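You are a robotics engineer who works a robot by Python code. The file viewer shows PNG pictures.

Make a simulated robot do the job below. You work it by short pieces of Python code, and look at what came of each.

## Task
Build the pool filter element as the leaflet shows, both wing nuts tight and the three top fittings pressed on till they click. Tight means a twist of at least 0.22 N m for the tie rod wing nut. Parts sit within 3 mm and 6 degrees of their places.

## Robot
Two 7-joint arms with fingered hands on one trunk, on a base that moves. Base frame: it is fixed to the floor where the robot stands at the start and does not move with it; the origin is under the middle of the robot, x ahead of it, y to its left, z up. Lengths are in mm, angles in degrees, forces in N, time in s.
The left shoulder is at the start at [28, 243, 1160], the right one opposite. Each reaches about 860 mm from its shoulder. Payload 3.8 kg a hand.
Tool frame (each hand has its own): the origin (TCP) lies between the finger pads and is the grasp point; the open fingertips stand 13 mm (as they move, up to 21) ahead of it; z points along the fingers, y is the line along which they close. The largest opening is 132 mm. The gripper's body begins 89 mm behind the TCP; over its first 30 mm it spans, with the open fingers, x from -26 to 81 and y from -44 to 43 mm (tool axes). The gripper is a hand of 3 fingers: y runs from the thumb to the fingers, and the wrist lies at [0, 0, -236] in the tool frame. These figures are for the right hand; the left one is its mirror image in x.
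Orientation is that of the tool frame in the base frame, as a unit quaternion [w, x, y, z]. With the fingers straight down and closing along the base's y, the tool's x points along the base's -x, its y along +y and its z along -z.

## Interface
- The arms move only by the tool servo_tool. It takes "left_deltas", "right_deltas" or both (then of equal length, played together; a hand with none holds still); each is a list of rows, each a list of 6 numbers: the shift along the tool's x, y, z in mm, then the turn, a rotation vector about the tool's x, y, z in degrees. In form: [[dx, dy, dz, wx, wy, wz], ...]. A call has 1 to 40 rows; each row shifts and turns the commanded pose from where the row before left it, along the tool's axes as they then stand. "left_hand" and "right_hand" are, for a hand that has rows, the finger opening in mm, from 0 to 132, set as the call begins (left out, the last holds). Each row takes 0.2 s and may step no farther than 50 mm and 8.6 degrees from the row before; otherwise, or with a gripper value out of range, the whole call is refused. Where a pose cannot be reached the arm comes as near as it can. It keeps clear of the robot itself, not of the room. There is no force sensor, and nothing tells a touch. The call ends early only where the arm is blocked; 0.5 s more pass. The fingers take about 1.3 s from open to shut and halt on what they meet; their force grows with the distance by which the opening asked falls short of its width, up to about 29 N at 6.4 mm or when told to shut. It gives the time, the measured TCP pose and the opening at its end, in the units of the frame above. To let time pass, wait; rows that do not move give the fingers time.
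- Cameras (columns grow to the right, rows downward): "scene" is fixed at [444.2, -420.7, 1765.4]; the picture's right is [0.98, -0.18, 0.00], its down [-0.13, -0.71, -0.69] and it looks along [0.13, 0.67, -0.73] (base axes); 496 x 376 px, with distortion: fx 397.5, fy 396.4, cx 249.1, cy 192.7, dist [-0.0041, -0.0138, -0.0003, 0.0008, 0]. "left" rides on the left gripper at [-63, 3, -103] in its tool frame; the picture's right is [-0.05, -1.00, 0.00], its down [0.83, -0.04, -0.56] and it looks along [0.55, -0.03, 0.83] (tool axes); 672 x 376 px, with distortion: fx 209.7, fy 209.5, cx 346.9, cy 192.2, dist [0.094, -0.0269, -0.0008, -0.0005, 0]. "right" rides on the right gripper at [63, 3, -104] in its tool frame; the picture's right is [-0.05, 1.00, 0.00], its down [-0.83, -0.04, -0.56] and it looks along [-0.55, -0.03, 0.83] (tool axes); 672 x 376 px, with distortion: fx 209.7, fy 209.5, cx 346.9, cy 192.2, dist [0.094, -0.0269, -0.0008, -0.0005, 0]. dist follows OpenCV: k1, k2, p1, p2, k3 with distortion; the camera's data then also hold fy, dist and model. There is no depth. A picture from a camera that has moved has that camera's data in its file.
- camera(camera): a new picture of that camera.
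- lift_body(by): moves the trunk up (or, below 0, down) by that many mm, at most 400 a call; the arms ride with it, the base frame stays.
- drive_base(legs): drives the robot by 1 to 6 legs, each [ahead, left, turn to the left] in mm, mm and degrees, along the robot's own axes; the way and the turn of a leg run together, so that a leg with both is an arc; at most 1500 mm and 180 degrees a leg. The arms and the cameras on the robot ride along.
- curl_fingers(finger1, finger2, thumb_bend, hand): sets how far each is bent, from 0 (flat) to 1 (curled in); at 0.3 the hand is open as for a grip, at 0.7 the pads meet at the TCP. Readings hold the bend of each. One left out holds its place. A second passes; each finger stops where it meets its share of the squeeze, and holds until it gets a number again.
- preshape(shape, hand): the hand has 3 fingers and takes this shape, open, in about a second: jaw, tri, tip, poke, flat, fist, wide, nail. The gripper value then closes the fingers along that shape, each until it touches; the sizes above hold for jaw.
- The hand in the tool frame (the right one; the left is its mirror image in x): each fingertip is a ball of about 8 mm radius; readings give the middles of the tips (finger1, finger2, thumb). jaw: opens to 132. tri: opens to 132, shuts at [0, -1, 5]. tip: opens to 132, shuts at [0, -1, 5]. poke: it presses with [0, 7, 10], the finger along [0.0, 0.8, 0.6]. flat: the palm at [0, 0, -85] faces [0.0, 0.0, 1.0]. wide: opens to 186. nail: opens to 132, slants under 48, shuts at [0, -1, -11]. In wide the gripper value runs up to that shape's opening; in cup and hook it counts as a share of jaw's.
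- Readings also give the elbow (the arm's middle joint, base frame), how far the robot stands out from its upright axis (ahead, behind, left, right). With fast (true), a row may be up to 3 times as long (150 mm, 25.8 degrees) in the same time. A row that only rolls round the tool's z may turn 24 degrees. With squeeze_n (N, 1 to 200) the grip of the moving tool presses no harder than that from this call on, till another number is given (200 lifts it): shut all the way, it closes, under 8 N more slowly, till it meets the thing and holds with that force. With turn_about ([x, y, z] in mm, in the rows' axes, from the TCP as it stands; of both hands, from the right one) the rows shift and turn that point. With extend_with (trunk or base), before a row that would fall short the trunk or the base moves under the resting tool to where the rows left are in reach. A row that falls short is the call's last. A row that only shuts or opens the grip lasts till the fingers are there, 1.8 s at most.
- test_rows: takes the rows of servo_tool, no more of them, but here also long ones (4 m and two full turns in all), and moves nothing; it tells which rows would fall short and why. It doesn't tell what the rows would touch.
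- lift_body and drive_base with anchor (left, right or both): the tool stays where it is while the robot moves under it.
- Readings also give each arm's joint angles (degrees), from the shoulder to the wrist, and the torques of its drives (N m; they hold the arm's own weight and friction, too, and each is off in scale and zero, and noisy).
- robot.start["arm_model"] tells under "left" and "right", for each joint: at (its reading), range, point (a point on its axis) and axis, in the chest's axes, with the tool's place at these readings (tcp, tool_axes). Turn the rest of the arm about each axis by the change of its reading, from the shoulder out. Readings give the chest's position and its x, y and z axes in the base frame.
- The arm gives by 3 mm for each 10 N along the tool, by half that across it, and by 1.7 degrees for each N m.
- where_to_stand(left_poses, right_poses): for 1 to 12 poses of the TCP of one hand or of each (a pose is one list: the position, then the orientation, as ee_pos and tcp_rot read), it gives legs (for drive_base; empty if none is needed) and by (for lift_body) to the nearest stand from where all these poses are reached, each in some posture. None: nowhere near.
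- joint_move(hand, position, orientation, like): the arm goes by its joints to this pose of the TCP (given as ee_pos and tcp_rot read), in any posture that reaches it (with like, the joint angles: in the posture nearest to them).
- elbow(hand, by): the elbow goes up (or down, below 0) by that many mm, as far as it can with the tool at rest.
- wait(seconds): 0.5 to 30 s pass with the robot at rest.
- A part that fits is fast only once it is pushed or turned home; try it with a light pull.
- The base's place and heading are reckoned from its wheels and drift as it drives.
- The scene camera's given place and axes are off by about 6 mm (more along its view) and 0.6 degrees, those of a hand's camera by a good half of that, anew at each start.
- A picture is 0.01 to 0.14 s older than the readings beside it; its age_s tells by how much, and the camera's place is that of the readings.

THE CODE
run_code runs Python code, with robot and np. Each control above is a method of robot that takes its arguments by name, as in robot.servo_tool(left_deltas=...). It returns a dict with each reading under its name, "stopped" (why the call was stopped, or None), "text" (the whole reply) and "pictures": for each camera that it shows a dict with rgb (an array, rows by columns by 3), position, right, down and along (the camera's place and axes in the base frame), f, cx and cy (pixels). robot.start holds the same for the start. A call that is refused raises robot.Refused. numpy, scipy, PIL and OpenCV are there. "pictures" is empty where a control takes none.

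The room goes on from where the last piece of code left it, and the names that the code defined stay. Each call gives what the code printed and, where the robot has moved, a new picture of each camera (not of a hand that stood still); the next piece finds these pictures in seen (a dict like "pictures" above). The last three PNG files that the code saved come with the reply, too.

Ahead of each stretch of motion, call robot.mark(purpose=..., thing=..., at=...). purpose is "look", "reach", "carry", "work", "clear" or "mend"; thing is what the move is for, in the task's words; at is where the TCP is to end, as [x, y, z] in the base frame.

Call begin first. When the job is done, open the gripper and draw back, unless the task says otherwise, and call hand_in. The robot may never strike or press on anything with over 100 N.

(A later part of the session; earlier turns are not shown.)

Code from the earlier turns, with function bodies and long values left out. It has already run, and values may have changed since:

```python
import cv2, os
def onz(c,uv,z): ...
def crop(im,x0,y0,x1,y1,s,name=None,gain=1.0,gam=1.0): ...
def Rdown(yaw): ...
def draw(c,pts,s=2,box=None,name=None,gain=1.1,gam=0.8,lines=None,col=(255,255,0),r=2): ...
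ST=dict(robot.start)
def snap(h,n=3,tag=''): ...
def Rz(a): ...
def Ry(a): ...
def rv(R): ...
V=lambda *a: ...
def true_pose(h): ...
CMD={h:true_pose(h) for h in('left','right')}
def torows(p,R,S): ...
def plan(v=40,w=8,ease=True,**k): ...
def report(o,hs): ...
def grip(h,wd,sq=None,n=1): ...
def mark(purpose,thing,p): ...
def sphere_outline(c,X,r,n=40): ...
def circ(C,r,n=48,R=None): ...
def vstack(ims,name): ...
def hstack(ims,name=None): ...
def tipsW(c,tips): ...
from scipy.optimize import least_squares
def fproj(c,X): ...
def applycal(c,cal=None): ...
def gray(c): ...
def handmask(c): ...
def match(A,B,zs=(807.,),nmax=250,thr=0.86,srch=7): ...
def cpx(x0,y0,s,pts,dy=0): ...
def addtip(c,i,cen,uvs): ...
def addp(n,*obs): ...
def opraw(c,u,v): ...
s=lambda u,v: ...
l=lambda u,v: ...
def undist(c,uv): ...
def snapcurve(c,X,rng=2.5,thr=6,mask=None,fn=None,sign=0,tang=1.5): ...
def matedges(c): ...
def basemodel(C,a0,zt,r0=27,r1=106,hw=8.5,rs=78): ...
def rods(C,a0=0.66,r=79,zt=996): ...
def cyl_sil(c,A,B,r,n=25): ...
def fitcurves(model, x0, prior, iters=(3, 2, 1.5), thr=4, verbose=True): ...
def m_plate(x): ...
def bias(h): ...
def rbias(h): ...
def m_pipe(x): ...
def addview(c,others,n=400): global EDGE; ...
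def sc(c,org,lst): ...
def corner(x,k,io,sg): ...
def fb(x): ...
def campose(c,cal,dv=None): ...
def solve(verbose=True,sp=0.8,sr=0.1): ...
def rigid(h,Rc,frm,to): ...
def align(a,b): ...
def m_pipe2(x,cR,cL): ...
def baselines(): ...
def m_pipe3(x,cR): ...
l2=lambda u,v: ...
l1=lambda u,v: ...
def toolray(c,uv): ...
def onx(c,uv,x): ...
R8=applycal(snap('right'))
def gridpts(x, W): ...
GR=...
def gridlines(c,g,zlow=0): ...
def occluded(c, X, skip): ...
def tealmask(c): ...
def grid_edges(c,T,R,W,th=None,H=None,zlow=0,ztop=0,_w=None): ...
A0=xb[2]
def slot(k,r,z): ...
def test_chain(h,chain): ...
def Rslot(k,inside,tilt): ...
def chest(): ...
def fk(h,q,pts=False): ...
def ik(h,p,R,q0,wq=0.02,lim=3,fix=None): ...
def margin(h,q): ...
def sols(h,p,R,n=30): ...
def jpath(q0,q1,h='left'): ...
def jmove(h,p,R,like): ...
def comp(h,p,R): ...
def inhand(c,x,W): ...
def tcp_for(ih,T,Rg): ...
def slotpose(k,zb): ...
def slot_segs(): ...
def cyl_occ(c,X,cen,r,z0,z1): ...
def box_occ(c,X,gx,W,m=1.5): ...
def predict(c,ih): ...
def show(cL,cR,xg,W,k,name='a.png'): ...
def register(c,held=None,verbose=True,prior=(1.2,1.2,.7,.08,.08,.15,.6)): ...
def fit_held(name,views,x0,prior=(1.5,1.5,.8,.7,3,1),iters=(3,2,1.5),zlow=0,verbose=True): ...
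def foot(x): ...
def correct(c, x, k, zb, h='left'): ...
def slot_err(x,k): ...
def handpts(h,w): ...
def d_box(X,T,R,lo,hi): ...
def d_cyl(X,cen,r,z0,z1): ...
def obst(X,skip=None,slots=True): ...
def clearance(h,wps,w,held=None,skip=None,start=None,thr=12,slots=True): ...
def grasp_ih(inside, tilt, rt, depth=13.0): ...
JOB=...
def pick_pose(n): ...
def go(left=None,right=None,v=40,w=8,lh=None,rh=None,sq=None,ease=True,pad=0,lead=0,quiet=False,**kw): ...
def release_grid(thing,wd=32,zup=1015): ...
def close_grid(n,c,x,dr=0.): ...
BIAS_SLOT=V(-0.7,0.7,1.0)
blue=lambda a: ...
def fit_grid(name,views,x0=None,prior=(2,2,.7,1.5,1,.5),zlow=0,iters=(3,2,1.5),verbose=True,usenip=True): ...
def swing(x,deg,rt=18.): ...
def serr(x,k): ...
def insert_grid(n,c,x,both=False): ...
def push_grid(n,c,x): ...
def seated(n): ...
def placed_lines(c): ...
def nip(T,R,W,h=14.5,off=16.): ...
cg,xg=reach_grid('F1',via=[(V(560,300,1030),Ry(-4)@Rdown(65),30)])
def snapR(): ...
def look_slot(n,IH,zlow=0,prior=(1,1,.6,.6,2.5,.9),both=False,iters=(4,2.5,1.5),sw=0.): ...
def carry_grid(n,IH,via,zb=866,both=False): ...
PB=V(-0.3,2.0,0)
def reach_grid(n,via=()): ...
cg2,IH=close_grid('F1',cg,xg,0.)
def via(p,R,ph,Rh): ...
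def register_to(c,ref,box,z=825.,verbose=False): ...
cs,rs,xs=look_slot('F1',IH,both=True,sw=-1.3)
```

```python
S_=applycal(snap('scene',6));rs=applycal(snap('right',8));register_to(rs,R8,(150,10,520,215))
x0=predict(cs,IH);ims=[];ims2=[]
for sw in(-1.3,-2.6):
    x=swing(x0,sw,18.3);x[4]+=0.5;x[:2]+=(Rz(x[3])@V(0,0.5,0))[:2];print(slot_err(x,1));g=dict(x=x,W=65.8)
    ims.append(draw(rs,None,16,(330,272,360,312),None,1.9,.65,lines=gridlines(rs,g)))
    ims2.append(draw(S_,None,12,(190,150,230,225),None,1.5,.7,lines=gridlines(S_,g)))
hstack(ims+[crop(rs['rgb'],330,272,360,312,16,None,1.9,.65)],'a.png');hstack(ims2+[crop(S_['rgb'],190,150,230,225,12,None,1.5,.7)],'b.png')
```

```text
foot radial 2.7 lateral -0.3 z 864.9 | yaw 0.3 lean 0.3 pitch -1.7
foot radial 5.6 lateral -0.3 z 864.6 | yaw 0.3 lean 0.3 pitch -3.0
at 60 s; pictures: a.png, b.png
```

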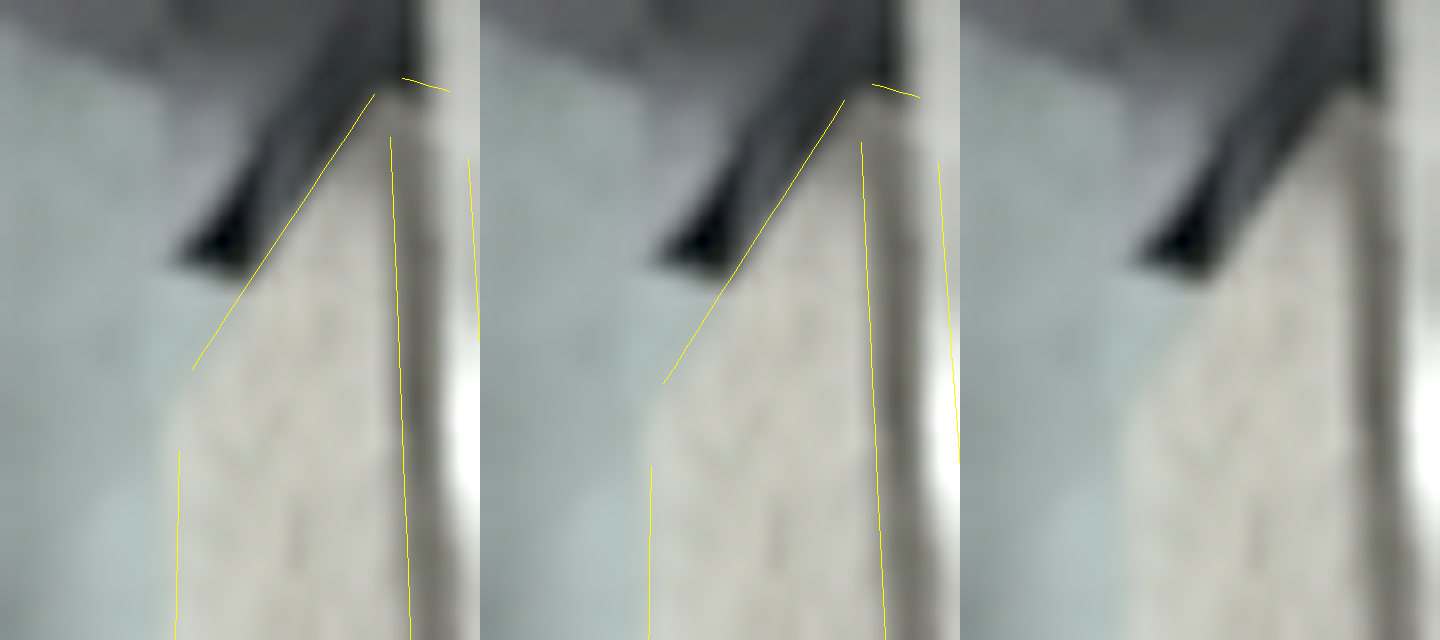

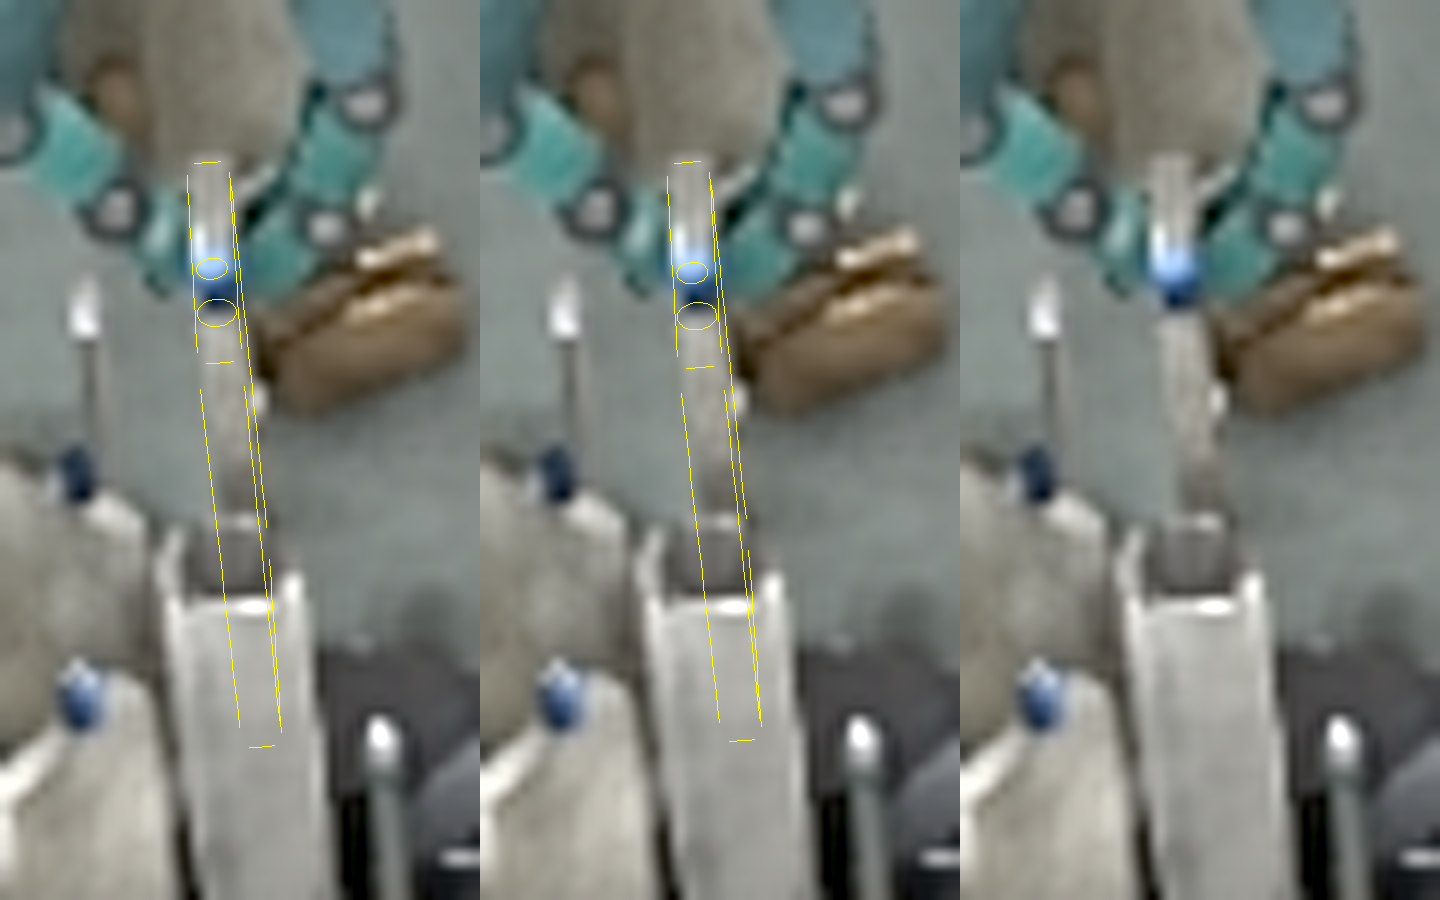

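```python
def top_feats(c,x,W=65.8):
    T,R=gridpts(x,W);out={}
    def mdl(y): return [(c,circ(nip(T,R,W,10.5)+R@V(y[0],y[1],0),y[2],40,R),dict(fn=blue,thr=5,tang=.7))]
    y=fitcurves(mdl,[0,0,4.7],[3,3,1],iters=(3,2,1.5),verbose=False);X=nip(T,R,W,10.5)+R@V(y[0],y[1],0)
    out['nip']=fproj(c,X);out['nipr']=y[2]/np.linalg.norm(X-c['position'])*100
    for nm,sa in(('in',-1),('out',1)):
        X=T+np.c_[np.full(7,sa*W/2),np.linspace(-3,3,7),np.zeros(7)]@R.T;uv,idx=snapcurve(c,X,3.5,3,tang=.7)
        out[nm]=np.round(np.median(uv[:,1]-fproj(c,X)[idx,1])+fproj(c,X)[3,1],2)
    return out
for c in(cg2,cs):
    x=predict(c,IH);print({k:np.round(v,2).tolist() for k,v in top_feats(c,x).items()})
def model_feats(c,x,W=65.8):
    T,R=gridpts(x,W);X=nip(T,R,W,10.5);return np.round([*fproj(c,X),4.7/np.linalg.norm(X-c['position'])*100,fproj(c,T+R@V(-W/2,0,0))[1],fproj(c,T+R@V(W/2,0,0))[1]],2).tolist()
for sw in(0,-1,-2,-3): print(sw,model_feats(cs,swing(predict(cs,IH),sw,18.3)))
```

```text
{'nip': [362.91, 112.69], 'nipr': 4.72, 'in': 74.1, 'out': 204.02}
{'nip': [363.72, 111.91], 'nipr': 4.47, 'in': 73.8, 'out': 205.37}
0 [362.79, 113.08, 4.68, 73.99, 204.61]
-1 [362.88, 112.02, 4.65, 73.67, 204.41]
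-2 [362.97, 110.98, 4.62, 73.39, 204.2]
-3 [363.06, 109.98, 4.59, 73.16, 203.97]
at 60 s; pictures: none, as the robot has not moved
```

```python
x=swing(predict(cs,IH),-1.4,18.3);x[4]+=0.4;x[:2]+=(Rz(x[3])@V(0,0.5,0))[:2];print(slot_err(x,1))
IH=inhand(cs,x,65.8)
go(left=[correct(cs,x,1,854.5)],v=8,w=2)
cs,rs,xs=look_slot('F1',IH,both=True,prior=(.4,.4,.3,.4,1,.3),iters=(2,1.5))
print({k:np.round(v,2).tolist() for k,v in top_feats(cs,xs).items()})
g=dict(x=xs,W=65.8)
hstack([draw(rs,None,18,(328,262,364,312),None,2.1,.6,lines=gridlines(rs,g)+baselines()[:8]),crop(rs['rgb'],328,262,364,312,18,None,2.1,.6)],'b.png')
```

```text
foot radial 2.9 lateral -0.6 z 864.8 | yaw 0.3 lean 0.2 pitch -1.8
left t=60.4 at [580.6 245.3 986.4] err [-0.2 -0.1  1.7] rot [0.1, -0.21, -0.03] read- [-1.3  2.1 -1.4] w 6.2 tips [[-11.6, 9.1, 4.1], [11.3, 9.3, 4.3], [-0.5, -12.3, 3.0]]
    j [90.2, 61.1, -62.9, 117.1, -81.0, 80.5, -125.9] tq [13.86, 5.18, 6.18, 0.33, 0.02, -0.33, -0.05] chest [ 178.4  155.9 1163.6]
regR 120 [-0.56, 0.25, 1.0, -0.02, 0.03, -0.08] 0.18
reg left 166 dv [0.14, 0.86, -0.11, 0.01, 0.01, 0.14, 0.39] mad 0.27
pred foot radial 0.9 lateral 1.1 z 855.8 | yaw -0.2 lean 0.1 pitch 0.2
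[572.06, 229.14, 995.87, 68.27, 0.32, 0.08] +- [0.14, 0.12, 0.24, 0.31, 0.19, 0.27] [(0, 6, 0.8, 0.8), (1, 6, -0.27, 0.29), (2, 6, -0.15, 0.17), (3, 5, 0.27, 0.27), (4, 12, 0.33, 0.33), (6, 3, -0.3, 0.3), (7, 6, -0.69, 0.77), (10, 16, 0.11, 0.17)]
fit  foot radial 1.2 lateral 1.6 z 855.9 | yaw 0.0 lean 0.3 pitch 0.1
{'nip': [363.58, 111.8], 'nipr': 4.49, 'in': 73.73, 'out': 205.47}
at 60 s; pictures: scene, left, a.png, b.png
```

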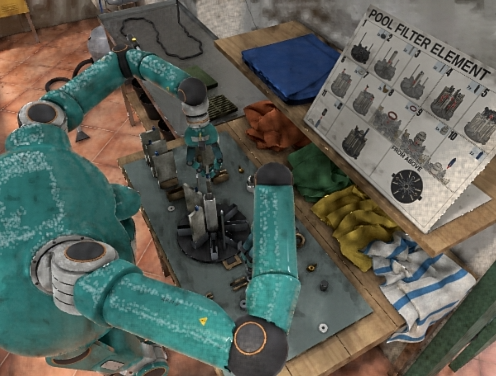

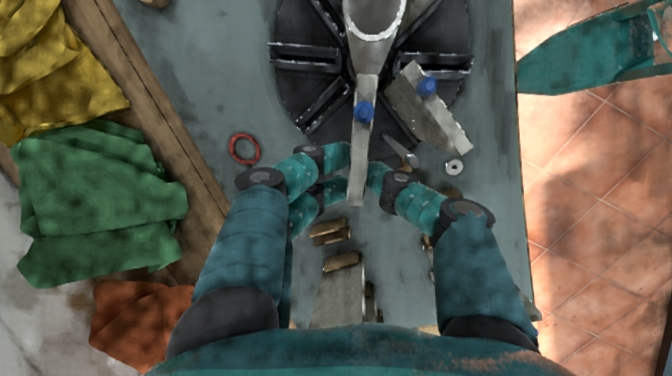

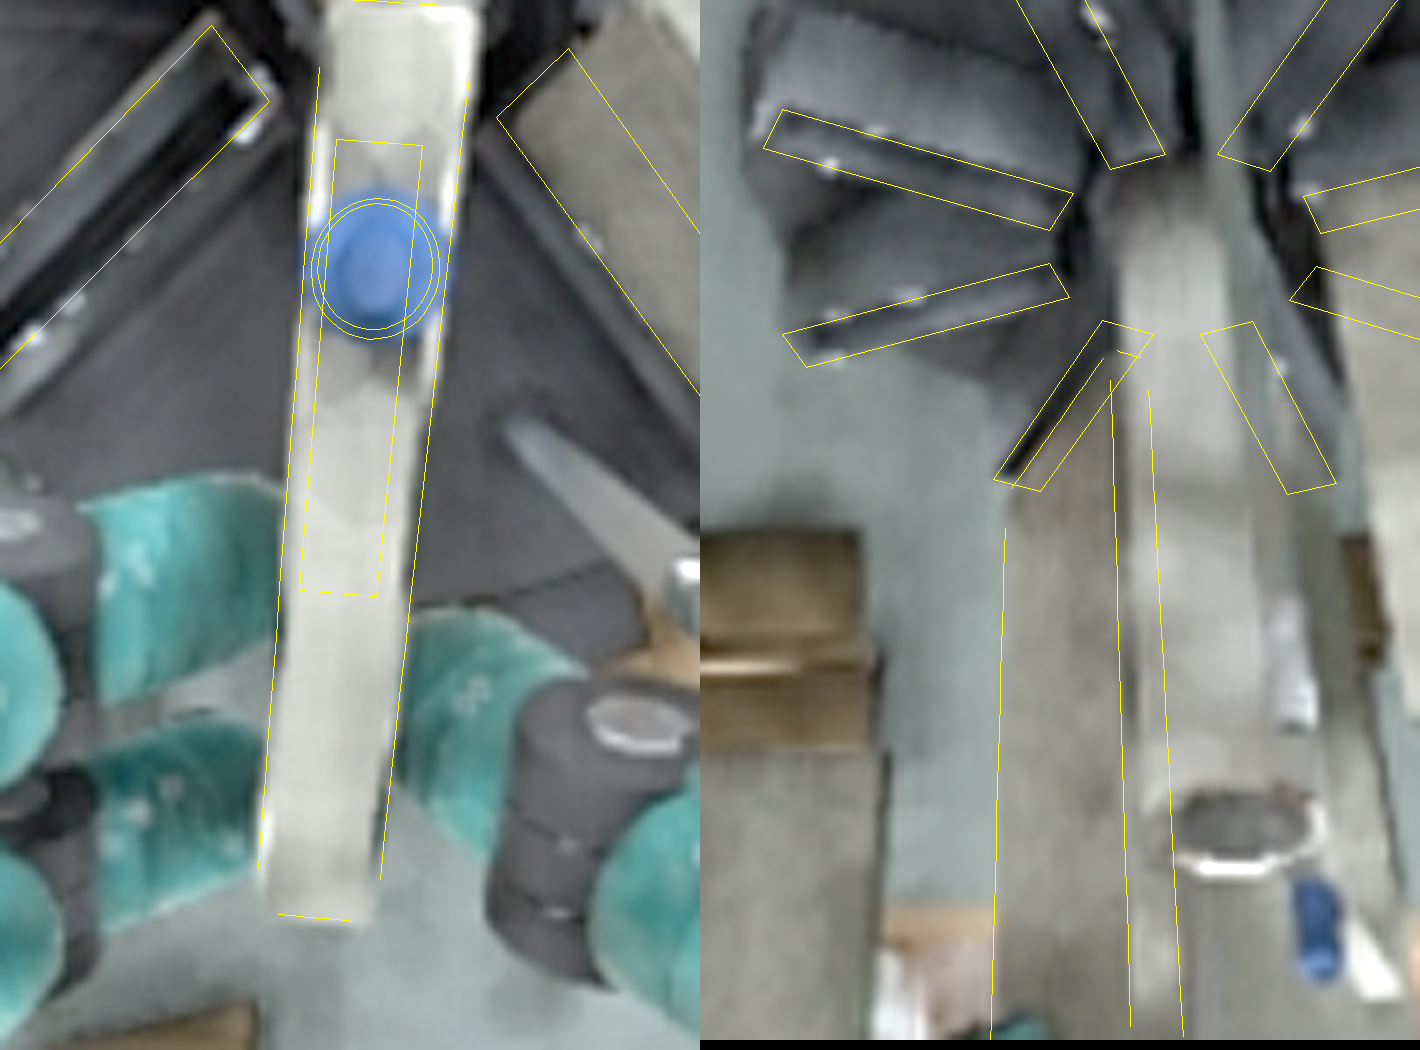

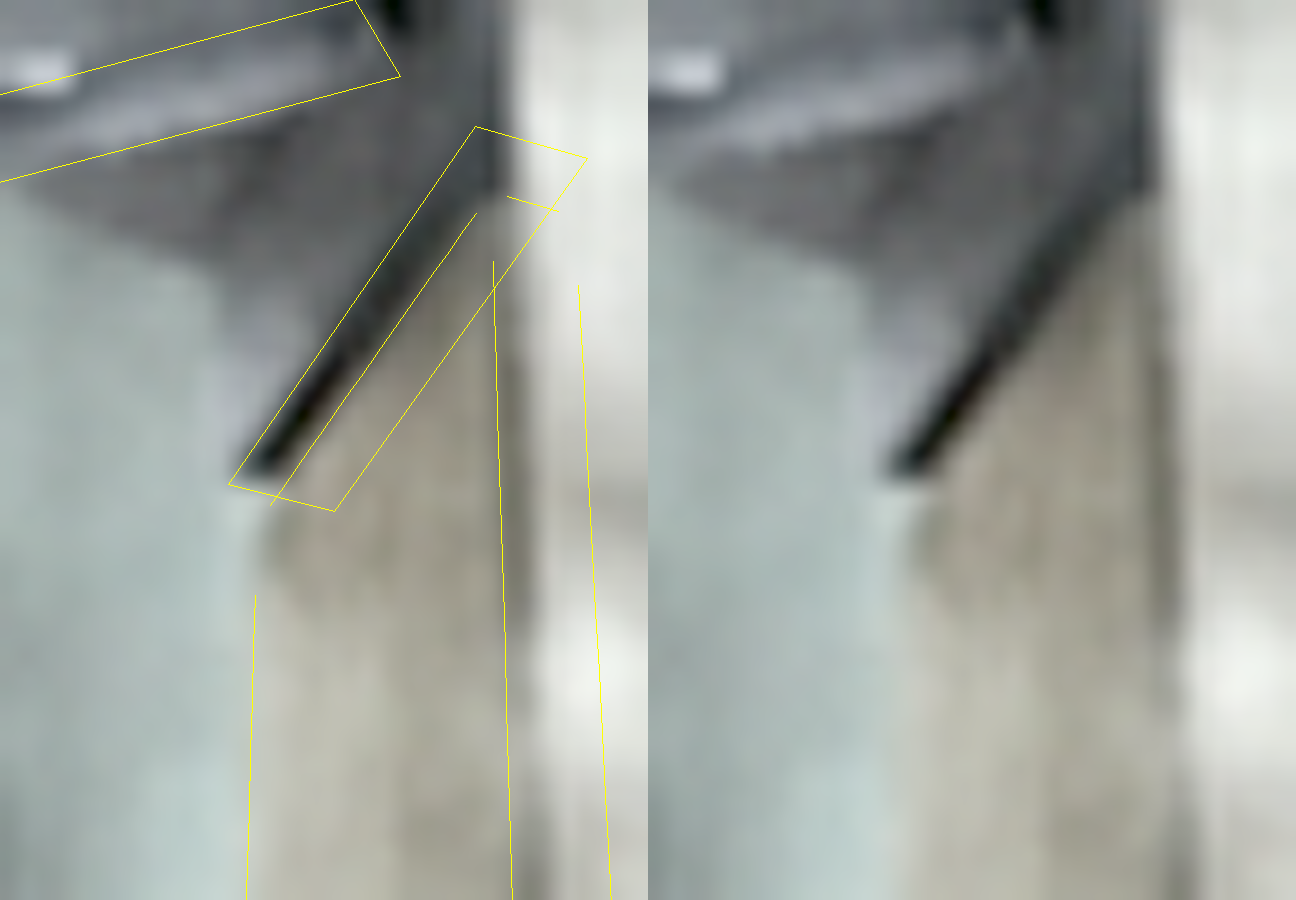

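```python
def enter_push(n,c,x):
    k=JOB[n][0];IH=inhand(c,x,65.8);f0=top_feats(c,x)
    a=correct(c,x,k,min(854,foot(x)[2]));b=correct(c,x,k,843)
    go(left=[(a[0],a[1],1),b],v=6,w=2)
    c=applycal(snap('left'));register(c,(predict(c,IH),65.8));x=predict(c,IH);f1=top_feats(c,x)
    d=f1['nip']-f0['nip'];print('nipple shift',np.round(d,2),slot_err(x,k))
    if np.linalg.norm(d)>2.0 or foot(x)[2]>846: print('BLOCKED?');return c,None,x
    p,R=CMD['left'];go(left=[(p+V(0,0,817.8-foot(x)[2]),R)],v=9)
    c,r,x=look_slot(n,IH,zlow=36,prior=(1,1,2,.5,1.,.5),iters=(3,2,1.5));print('nipple shift',np.round(top_feats(c,x)['nip']-f0['nip'],2))
    return c,r,x
cs,rs,xs=enter_push('F1',cs,xs)
```

```text
left t=61.5 at [582.  245.  972.3] err [1.  1.3 0.4] rot [0.13, 0.05, -0.12] read- [-1.   0.1 -0.9] w 6.2 tips [[-11.6, 9.1, 4.1], [11.3, 9.3, 4.3], [-0.5, -12.3, 3.0]]
    j [89.0, 60.4, -63.8, 117.1, -82.7, 79.5, -125.9] tq [13.91, 4.74, 5.56, 0.19, 0.1, -0.3, -0.01] chest [ 178.3  155.8 1163.6]
reg left 163 dv [-0.97, -0.28, -0.2, 0.0, 0.02, 0.15, 0.27] mad 0.33
nipple shift [-0.9  0.1] foot radial 0.1 lateral 0.6 z 841.6 | yaw -0.1 lean 0.3 pitch 0.1
left t=62.6 at [582.  245.2 950.1] err [0.9 1.5 2. ] rot [0.27, -0.06, -0.04] read- [ 0.1 -0.5 -0.9] w 6.2 tips [[-11.6, 9.1, 4.1], [11.3, 9.3, 4.3], [-0.5, -12.3, 3.0]]
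    j [86.7, 59.8, -65.0, 117.2, -85.6, 77.8, -126.1] tq [13.15, 4.61, 5.03, 0.45, 0.04, -0.16, -0.08] chest [ 178.3  155.8 1163.7]
regR 120 [-0.5, 0.17, 1.05, 0.01, 0.04, -0.05] 0.16
reg left 157 dv [-0.36, -1.03, -0.18, -0.0, 0.01, 0.08, 0.33] mad 0.32
pred foot radial 0.1 lateral -0.3 z 819.4 | yaw -0.1 lean 0.2 pitch -0.1
fit  foot radial 1.0 lateral -0.7 z 818.6 | yaw -0.4 lean 0.2 pitch -0.1
nipple shift [-0.3  0. ]
at 63 s; pictures: scene, left, a.png
```

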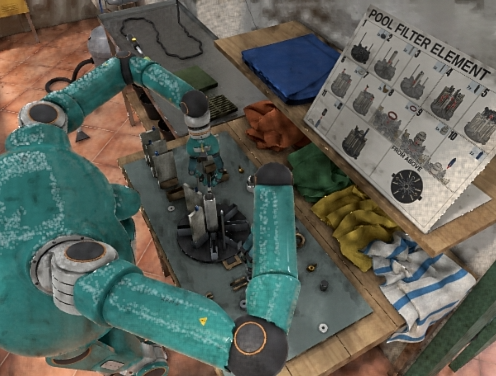

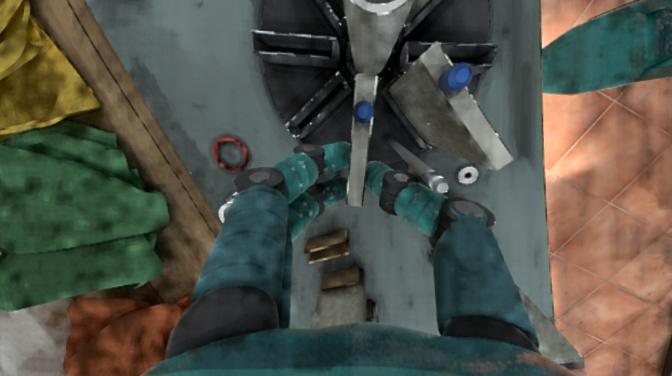

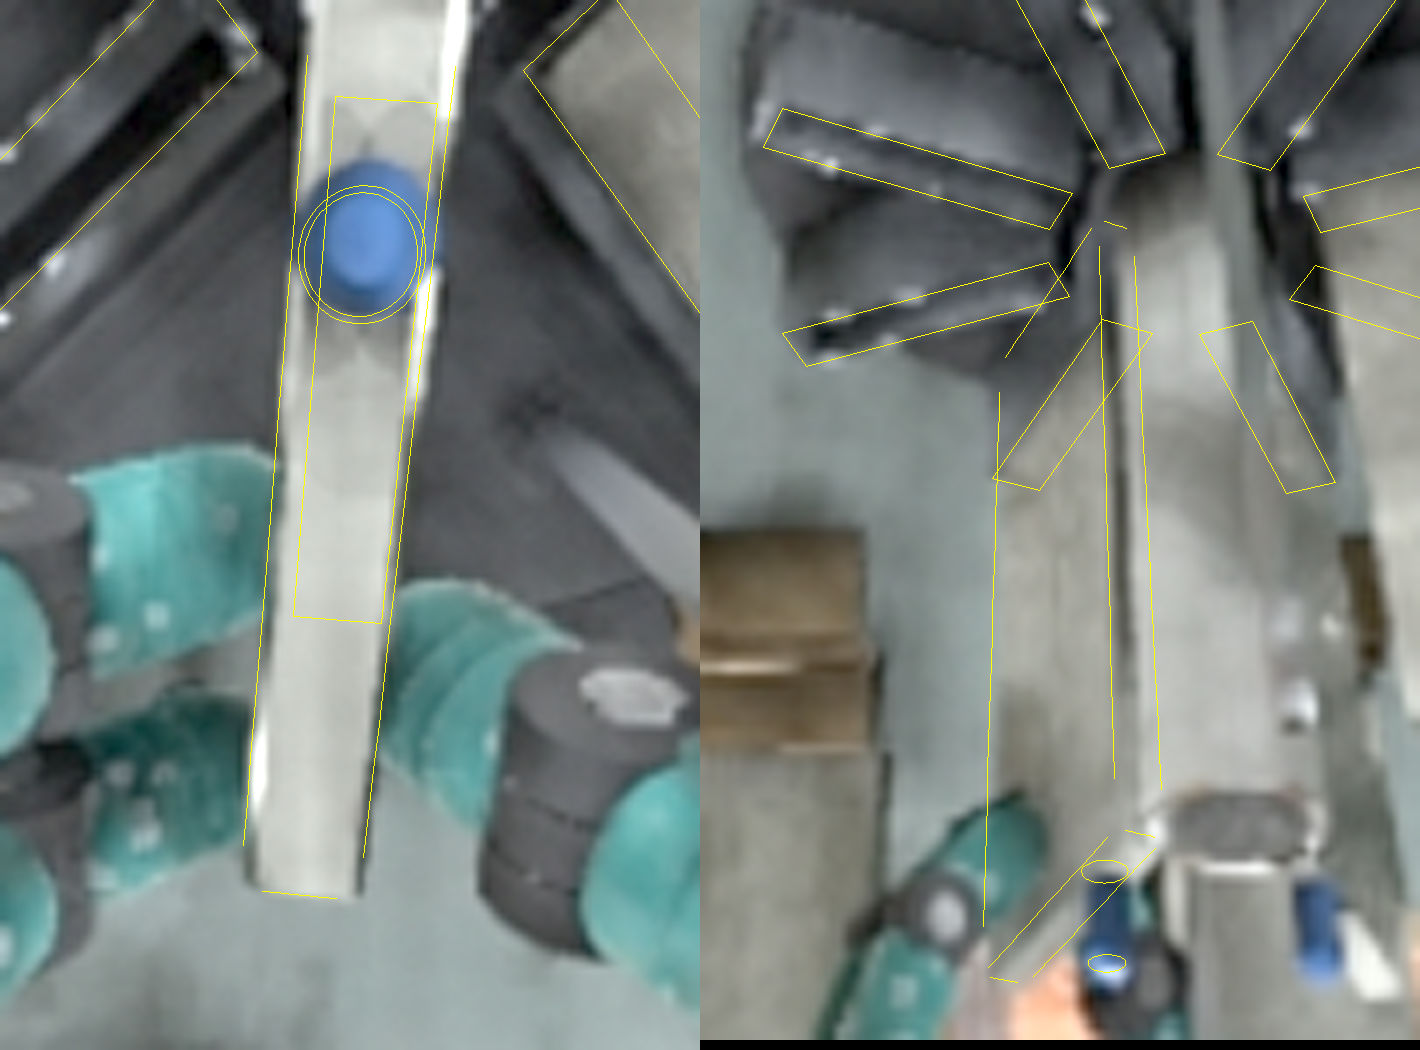

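```python
seated('F1');release_grid('grid',22,1018)
r=snapR();hstack([draw(r,None,5,(305,250,445,376),None,1.4,.7,lines=placed_lines(r)),crop(r['rgb'],305,250,445,376,5,None,1.4,.7)],'a.png')
GR['F2']['x'][:2]=[660.6,424.3]
cg,xg=reach_grid('F2',via=[(V(625,320,1030),Ry(-2)@Rdown(-55),30)])
```

```text
left t=64.7 at [ 581.5  243.2 1019.5] err [ 0.5 -0.5  1.5] rot [0.14, 0.07, -0.07] read- [-0.6 -0.6 -0.9] w 23.1 tips [[-11.7, 19.0, 5.4], [12.0, 18.9, 4.8], [0.2, -19.3, 4.4]]
    j [93.0, 61.0, -60.1, 116.0, -77.4, 84.0, -125.3] tq [14.13, 5.22, 5.77, -0.94, 0.18, -0.1, -0.05] chest [ 178.3  155.8 1163.6]
regR 120 [-0.92, 0.06, 1.19, 0.02, -0.05, -0.1] 0.13
clear: {}
left t=68.5 at [669.4 423.9 941. ] err [-0.8  0.5  0.2] rot [0.33, 0.02, -0.05] read- [-0.7 -1.2 -1.2] w 31.2 tips [[-11.7, 23.2, 5.8], [11.5, 23.2, 5.5], [0.7, -25.1, 4.1]]
    j [92.3, 69.0, -76.5, 99.2, -87.4, 86.8, -39.1] tq [14.15, 4.98, 5.48, -0.75, -0.16, 0.01, -0.03] chest [ 178.2  155.9 1163.7]
[659.37, 423.33, 949.16, 0.65, 0.15, 0.14] +- [0.19, 0.12, 0.29, 0.25, 0.14, 0.27] [(0, 22, 0.08, 0.11), (1, 22, -0.09, 0.13), (2, 6, 0.03, 0.13), (4, 3, -0.02, 0.19), (5, 4, -0.06, 0.09), (6, 6, -1.0, 1.0), (7, 6, 1.11, 1.11)]
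grid in hand [10.1  0.2 -8.2] wanted [ 9.3 -0.4 -8.5]
at 68 s; pictures: scene, left, a.png, b.png
```

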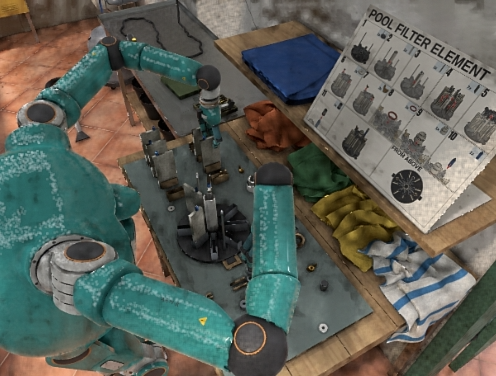

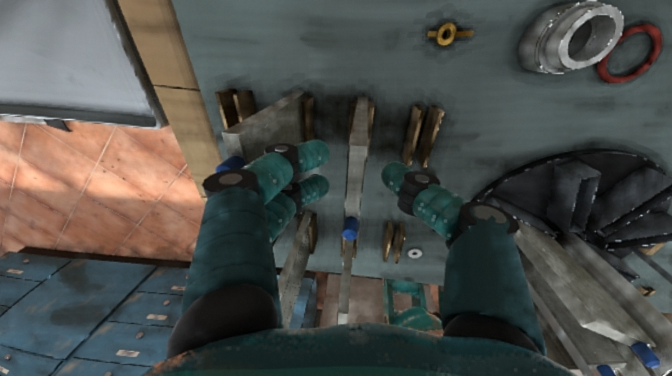

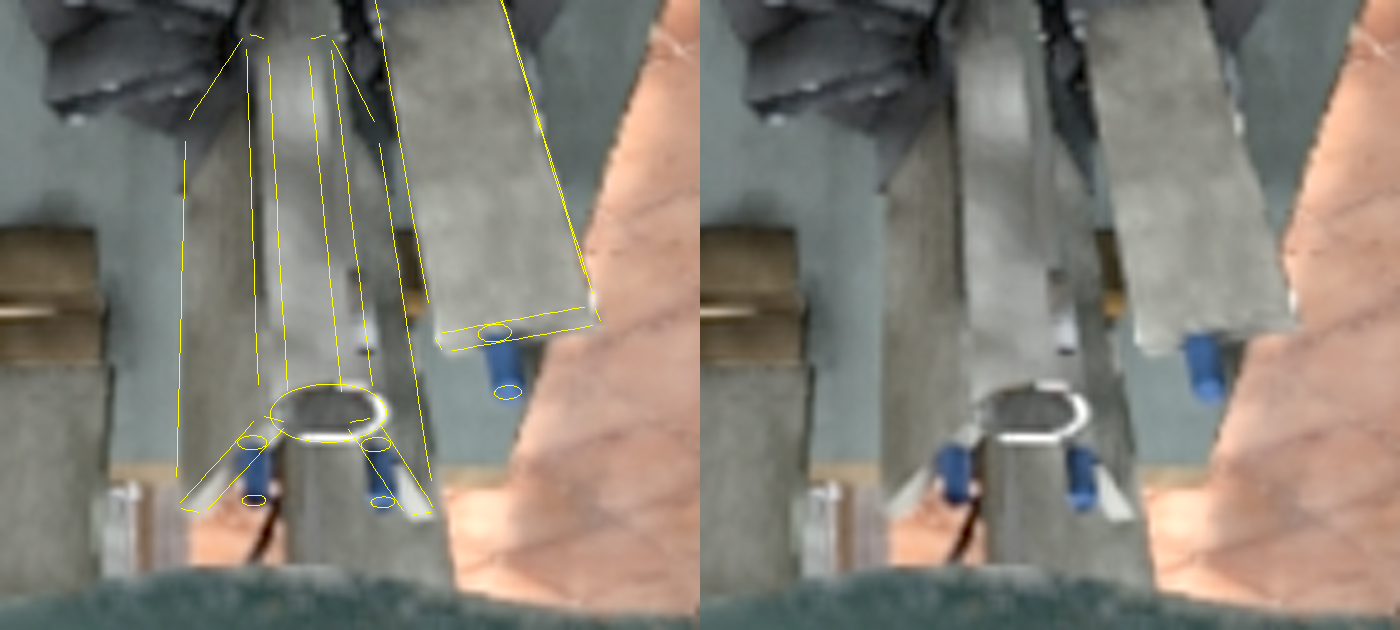

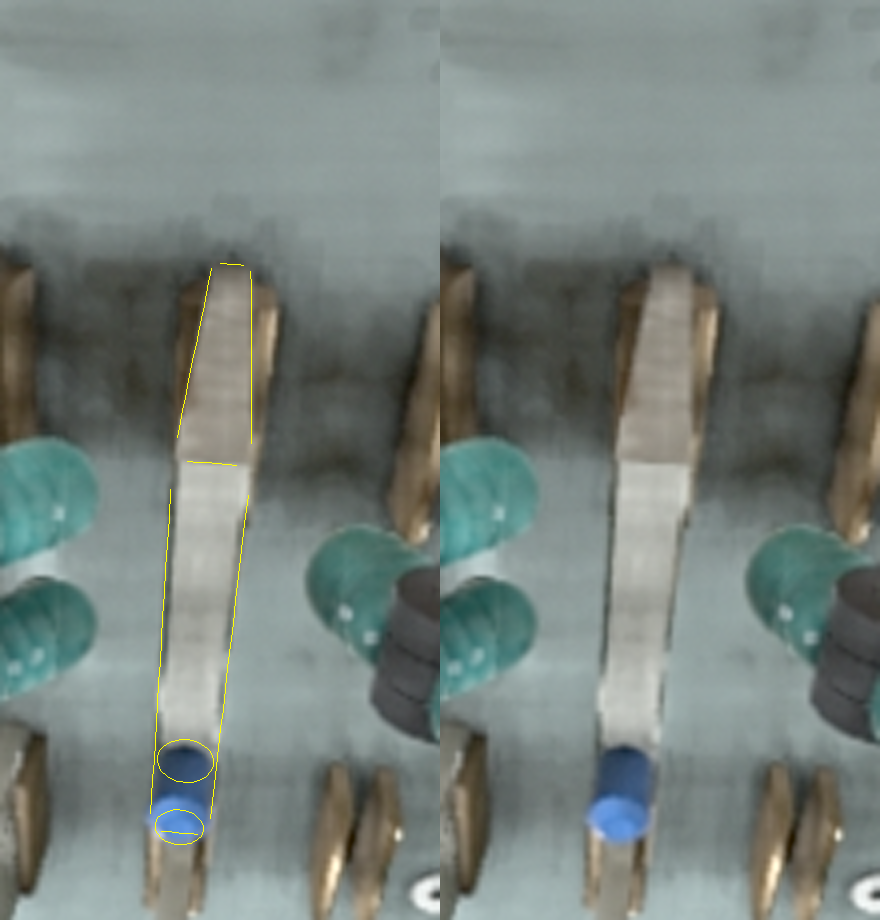

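```python
def close_grid(n,c,x,dr=0.):
    (p,R),ih=pick_pose(n);x=x.copy();x[:2]+=(Rz(x[3])@V(dr,0,0))[:2];x[3]=GR[n]['x'][3];x[4:]=0
    pt,Rt=tcp_for(ih,*gridpts(x,0));pc,Rc=c['tool']
    go(left=[(CMD['left'][0]+(pt-pc),Rt@Rc.T@CMD['left'][1])],lh=0,sq=20,pad=4,quiet=True)
    c2=applycal(snap('left'));x2=fit_grid(n,[c2],x0=x,zlow=32,prior=(.5,1.5,.3,.3,1,.2),verbose=False)
    IH=inhand(c2,x2,65.8);print('w',ST['left_grip_width'],'in hand',IH[0],np.round(rv(IH[1]@ih[1].T),2));return c2,IH
cg2,IH=close_grid('F2',cg,xg,0.)
def via(p,R,ph,Rh):
    out=Rz(A0+22.5)@V(1,0,0)
    return [(V(p[0],p[1],1003),R,14),(V(672,300,1012),Rz(10)@R,40),(ph+out*42+V(0,0,12),Rh,25),(ph+V(0,0,10),Rh,8)]
cs,rs,xs=carry_grid('F2',IH,via)
```

```text
w 4.8 in hand [ 9.3 -0.3 -8. ] [-0.1 -0.2  0. ]
clear: {'load-slots': 13.0}
left t=72.3 at [617.1 198.5 998.8] err [-0.6  2.9  1.8] rot [0.05, 0.02, -0.16] read- [-0.1 -1.3 -0.3] w 4.4 tips [[-11.8, 10.2, 6.3], [11.5, 10.8, 4.7], [0.4, -10.4, 4.5]]
    j [106.2, 41.6, -75.0, 96.9, -80.0, 93.4, 11.1] tq [15.07, 5.4, 6.02, -0.09, 0.05, 0.02, -0.02] chest [ 178.6  155.7 1163.6]
regR 120 [-0.44, 0.31, 1.03, -0.03, 0.09, -0.07] 0.18
reg left 33 dv [-0.51, -0.75, -0.07, -0.01, 0.0, 0.01, 0.36] mad 0.16
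pred foot radial 1.6 lateral 1.6 z 866.6 | yaw -0.2 lean 0.0 pitch -0.7
fit  foot radial 0.8 lateral 1.8 z 866.7 | yaw -0.6 lean -0.0 pitch -0.3
at 72 s; pictures: scene, left, a.png
```

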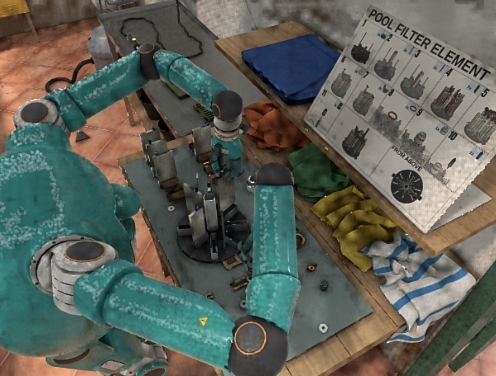

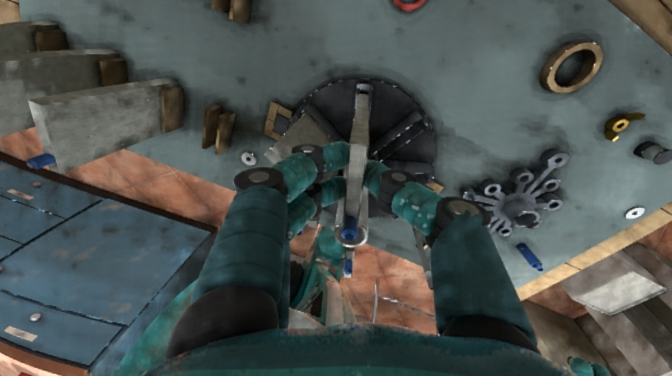

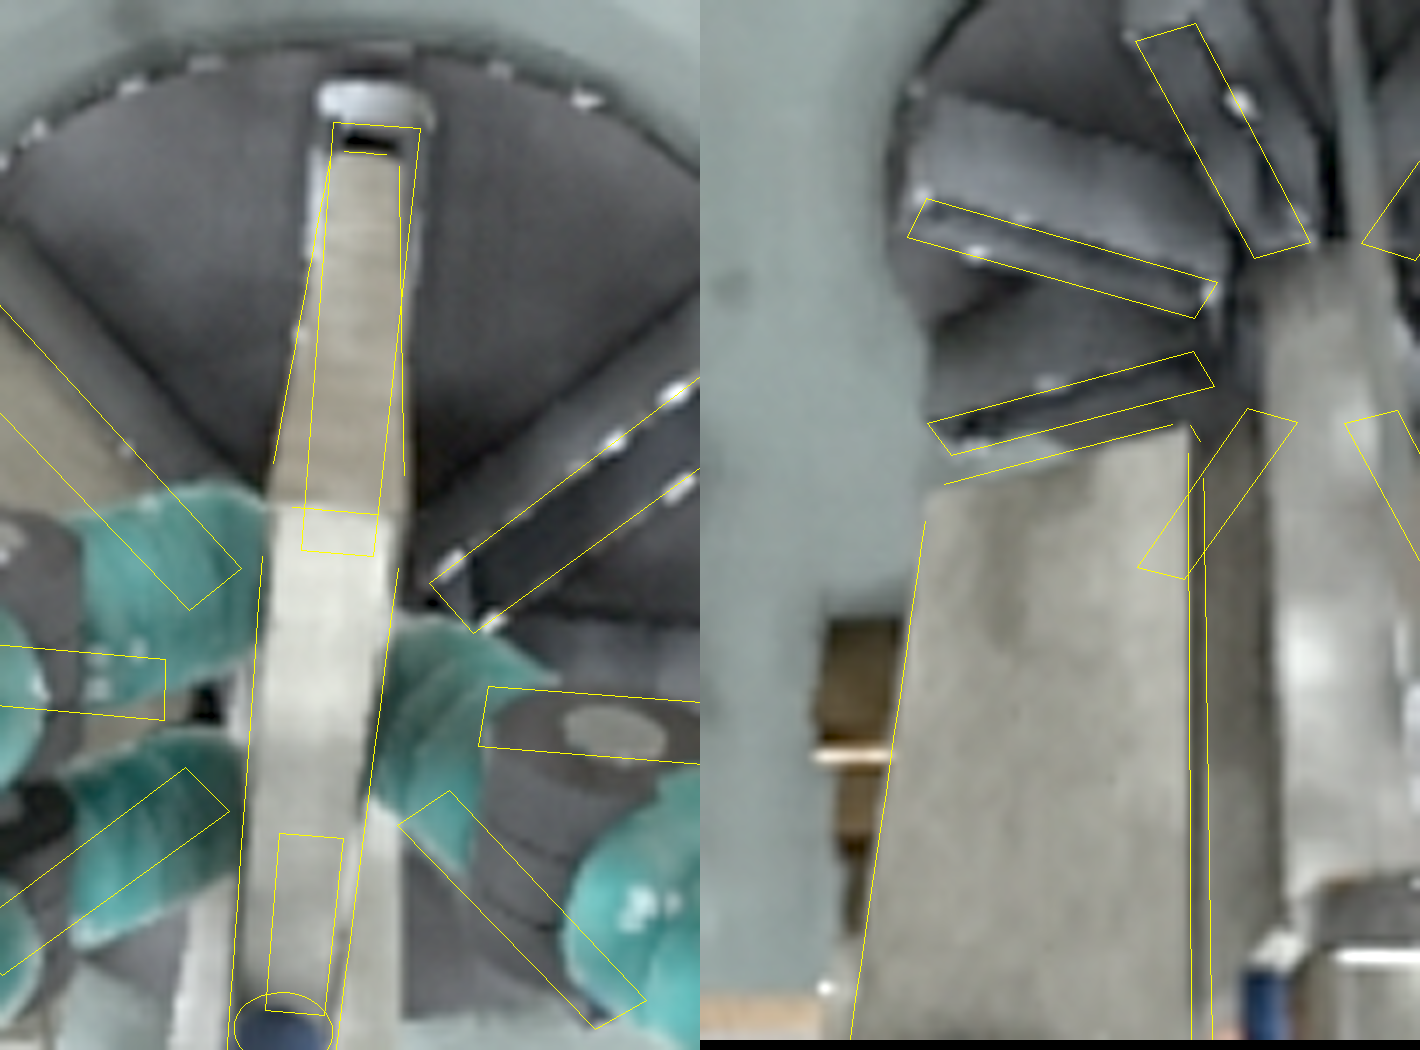

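```python
def push_grid(n,c,x):
    k=JOB[n][0];IH=inhand(c,x,65.8)
    a=correct(c,x,k,min(853,foot(x)[2]));b=correct(c,x,k,816.3)
    go(left=[(a[0],a[1],1),b],v=8,w=2)
    c,r,x=look_slot(n,IH,zlow=36,prior=(1,1,2,.5,1.5,.6),iters=(3,2,1.5))
    return c,r,x
def insert_grid(n,c,x,both=False):
    k=JOB[n][0];IH=inhand(c,x,65.8)
    go(left=[correct(c,x,k,854.5)],v=8,w=2,quiet=True)
    c,r,x=look_slot(n,IH,prior=(.8,.8,.4,.5,1.5,.6),both=both,iters=(2.5,1.5));e,ya=serr(x,k)
    if abs(e[0])>2.4 or abs(e[1])>2.4 or abs(ya)>1.5: print('NOT inserted');return c,r,x
    return push_grid(n,c,x)
cs,rs,xs=insert_grid('F2',cs,xs)
```

```text
regR 120 [-0.62, 0.35, 1.1, -0.07, 0.02, -0.09] 0.15
reg left 39 dv [-1.84, 0.43, 0.1, 0.0, 0.02, -0.03, 0.41] mad 0.19
pred foot radial 0.8 lateral -1.4 z 853.7 | yaw -0.2 lean -0.1 pitch -0.4
fit  foot radial 0.6 lateral -1.7 z 853.8 | yaw -0.3 lean -0.3 pitch -0.2
left t=74.9 at [617.6 197.2 950.7] err [-0.3  2.3  3.4] rot [0.04, -0.35, -0.02] read- [-0.4 -0.7 -0.6] w 5.0 tips [[-12.4, 10.4, 4.7], [11.5, 10.8, 4.7], [0.4, -10.4, 4.5]]
    j [101.9, 39.9, -77.6, 96.9, -84.2, 89.8, 12.2] tq [13.14, 4.58, 3.59, -0.04, -0.11, -0.01, 0.03] chest [ 177.9  154.7 1164.8]
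regR 120 [-0.58, 0.25, 1.13, -0.01, 0.03, -0.1] 0.14
reg left 35 dv [-1.25, -0.31, 0.18, -0.01, 0.01, -0.03, 0.35] mad 0.23
pred foot radial -0.5 lateral 1.1 z 818.9 | yaw 0.3 lean -0.0 pitch 0.0
fit  foot radial -0.2 lateral 1.0 z 819.4 | yaw 0.3 lean -0.1 pitch -0.1
at 75 s; pictures: scene, left, a.png
```

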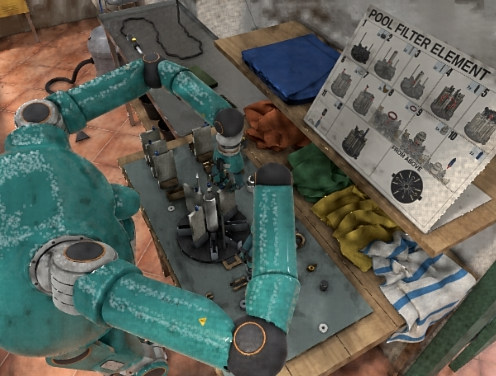

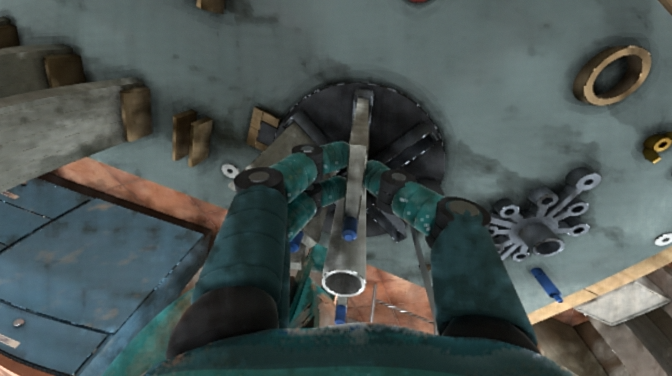

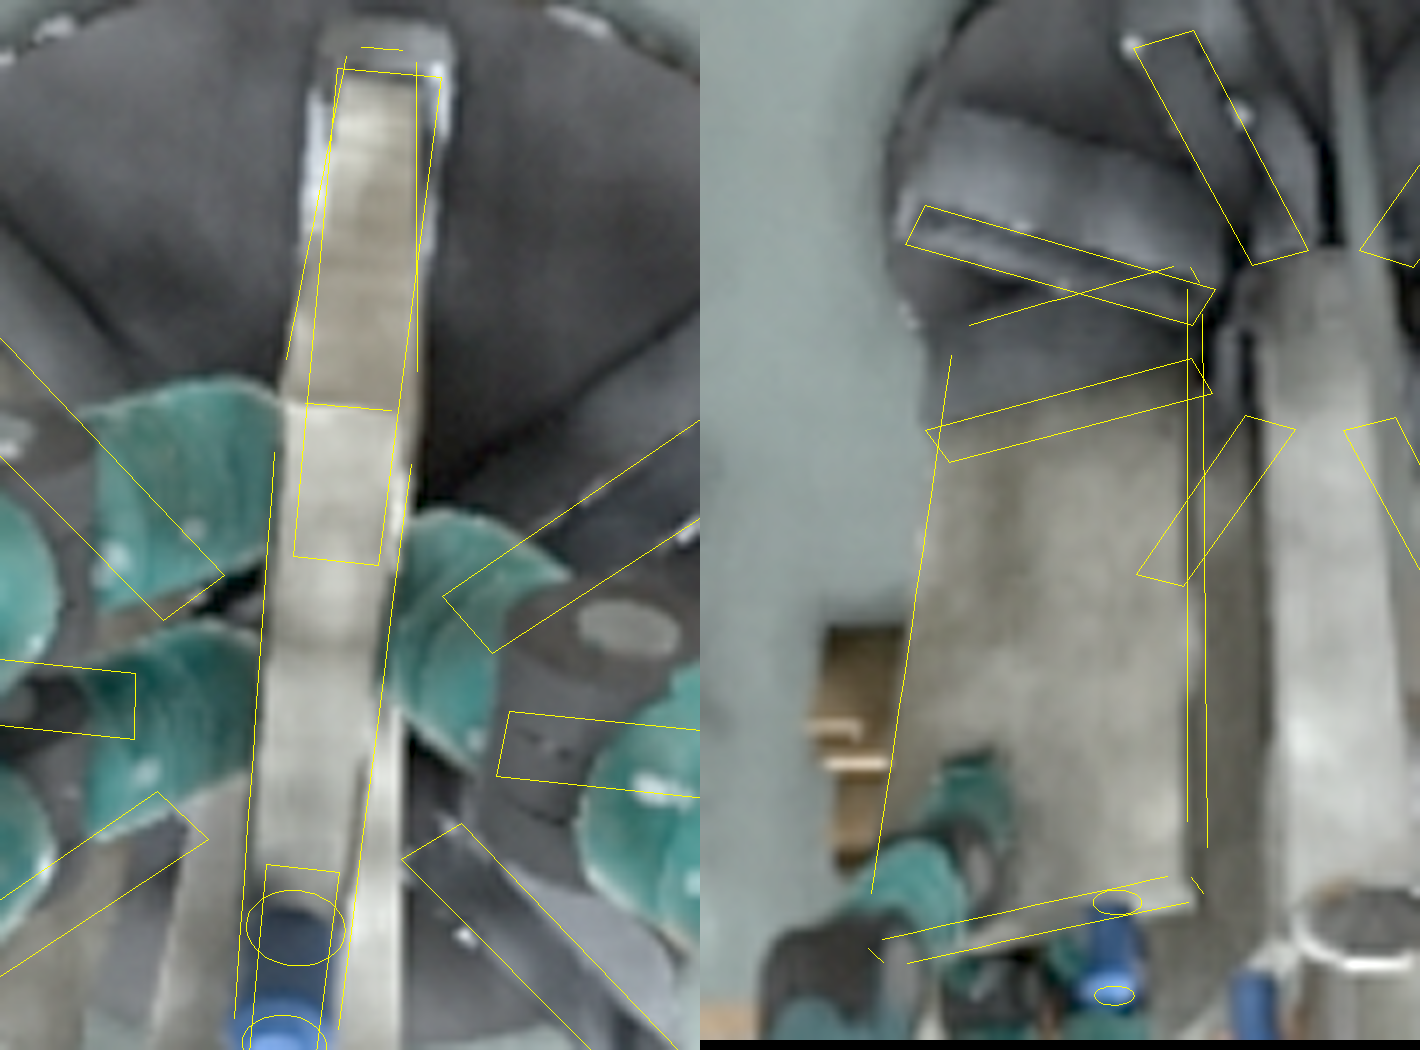

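```python
MEANB={'left':V(-0.6,0.8,1.2),'right':V(0.5,-1.0,0.3)}
def correct(c,x,k,zb,h='left',wgt=0.6):
    T,Rg=gridpts(x,0);Tt,Rt=slotpose(k,zb);Rc=Rt@Rg.T
    dv=c.get('dv',np.zeros(6));pt=c['tool'][0]+dv[:3];e=pt-CMD[h][0]
    return CMD[h][0]+(Rc@(pt-T)+Tt-pt)+wgt*(e-MEANB[h]),Rc@CMD[h][1]
seated('F2');release_grid('grid',32,1022)
PB=V(-0.5,1.4,0)
cg,xg=reach_grid('N2',via=[(V(590,290,1030),Rdown(14),40)])
```

```text
left t=77.3 at [ 617.9  196.7 1022.6] err [-0.   1.8  0.6] rot [0.08, -0.22, -0.04] read- [ 0.5 -0.8 -1.7] w 31.5 tips [[-11.7, 24.1, 6.3], [12.2, 23.8, 5.2], [-0.1, -24.7, 3.9]]
    j [107.9, 41.5, -73.4, 95.1, -77.8, 96.1, 11.2] tq [16.13, 4.32, 5.37, -0.86, 0.04, 0.18, 0.02] chest [ 179.4  155.7 1164.1]
clear: {}
left t=79.4 at [508.4 422.5 942.1] err [-0.4  0.9  1.3] rot [0.22, -0.14, -0.15] read- [-1.  -1.2  0.1] w 31.5 tips [[-11.7, 24.1, 6.3], [12.2, 23.8, 5.2], [-0.1, -24.7, 3.9]]
    j [86.3, 85.5, -72.4, 136.3, -88.0, 84.2, -18.8] tq [9.98, 4.84, 4.24, 0.11, -0.04, 0.04, -0.03] chest [ 176.4  157.1 1165.8]
[498.95, 422.59, 949.2, 0.92, 0.1, 0.01] +- [0.2, 0.11, 0.29, 0.25, 0.15, 0.27] [(0, 22, 0.0, 0.09), (1, 19, 0.02, 0.41), (2, 5, -0.05, 0.18), (4, 6, -0.42, 0.58), (5, 10, -0.18, 0.22), (6, 6, -0.46, 0.46)]
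grid in hand [ 9.4  0.7 -7.1] wanted [ 9.3 -0.4 -8.5]
at 79 s; pictures: scene, left, b.png
```

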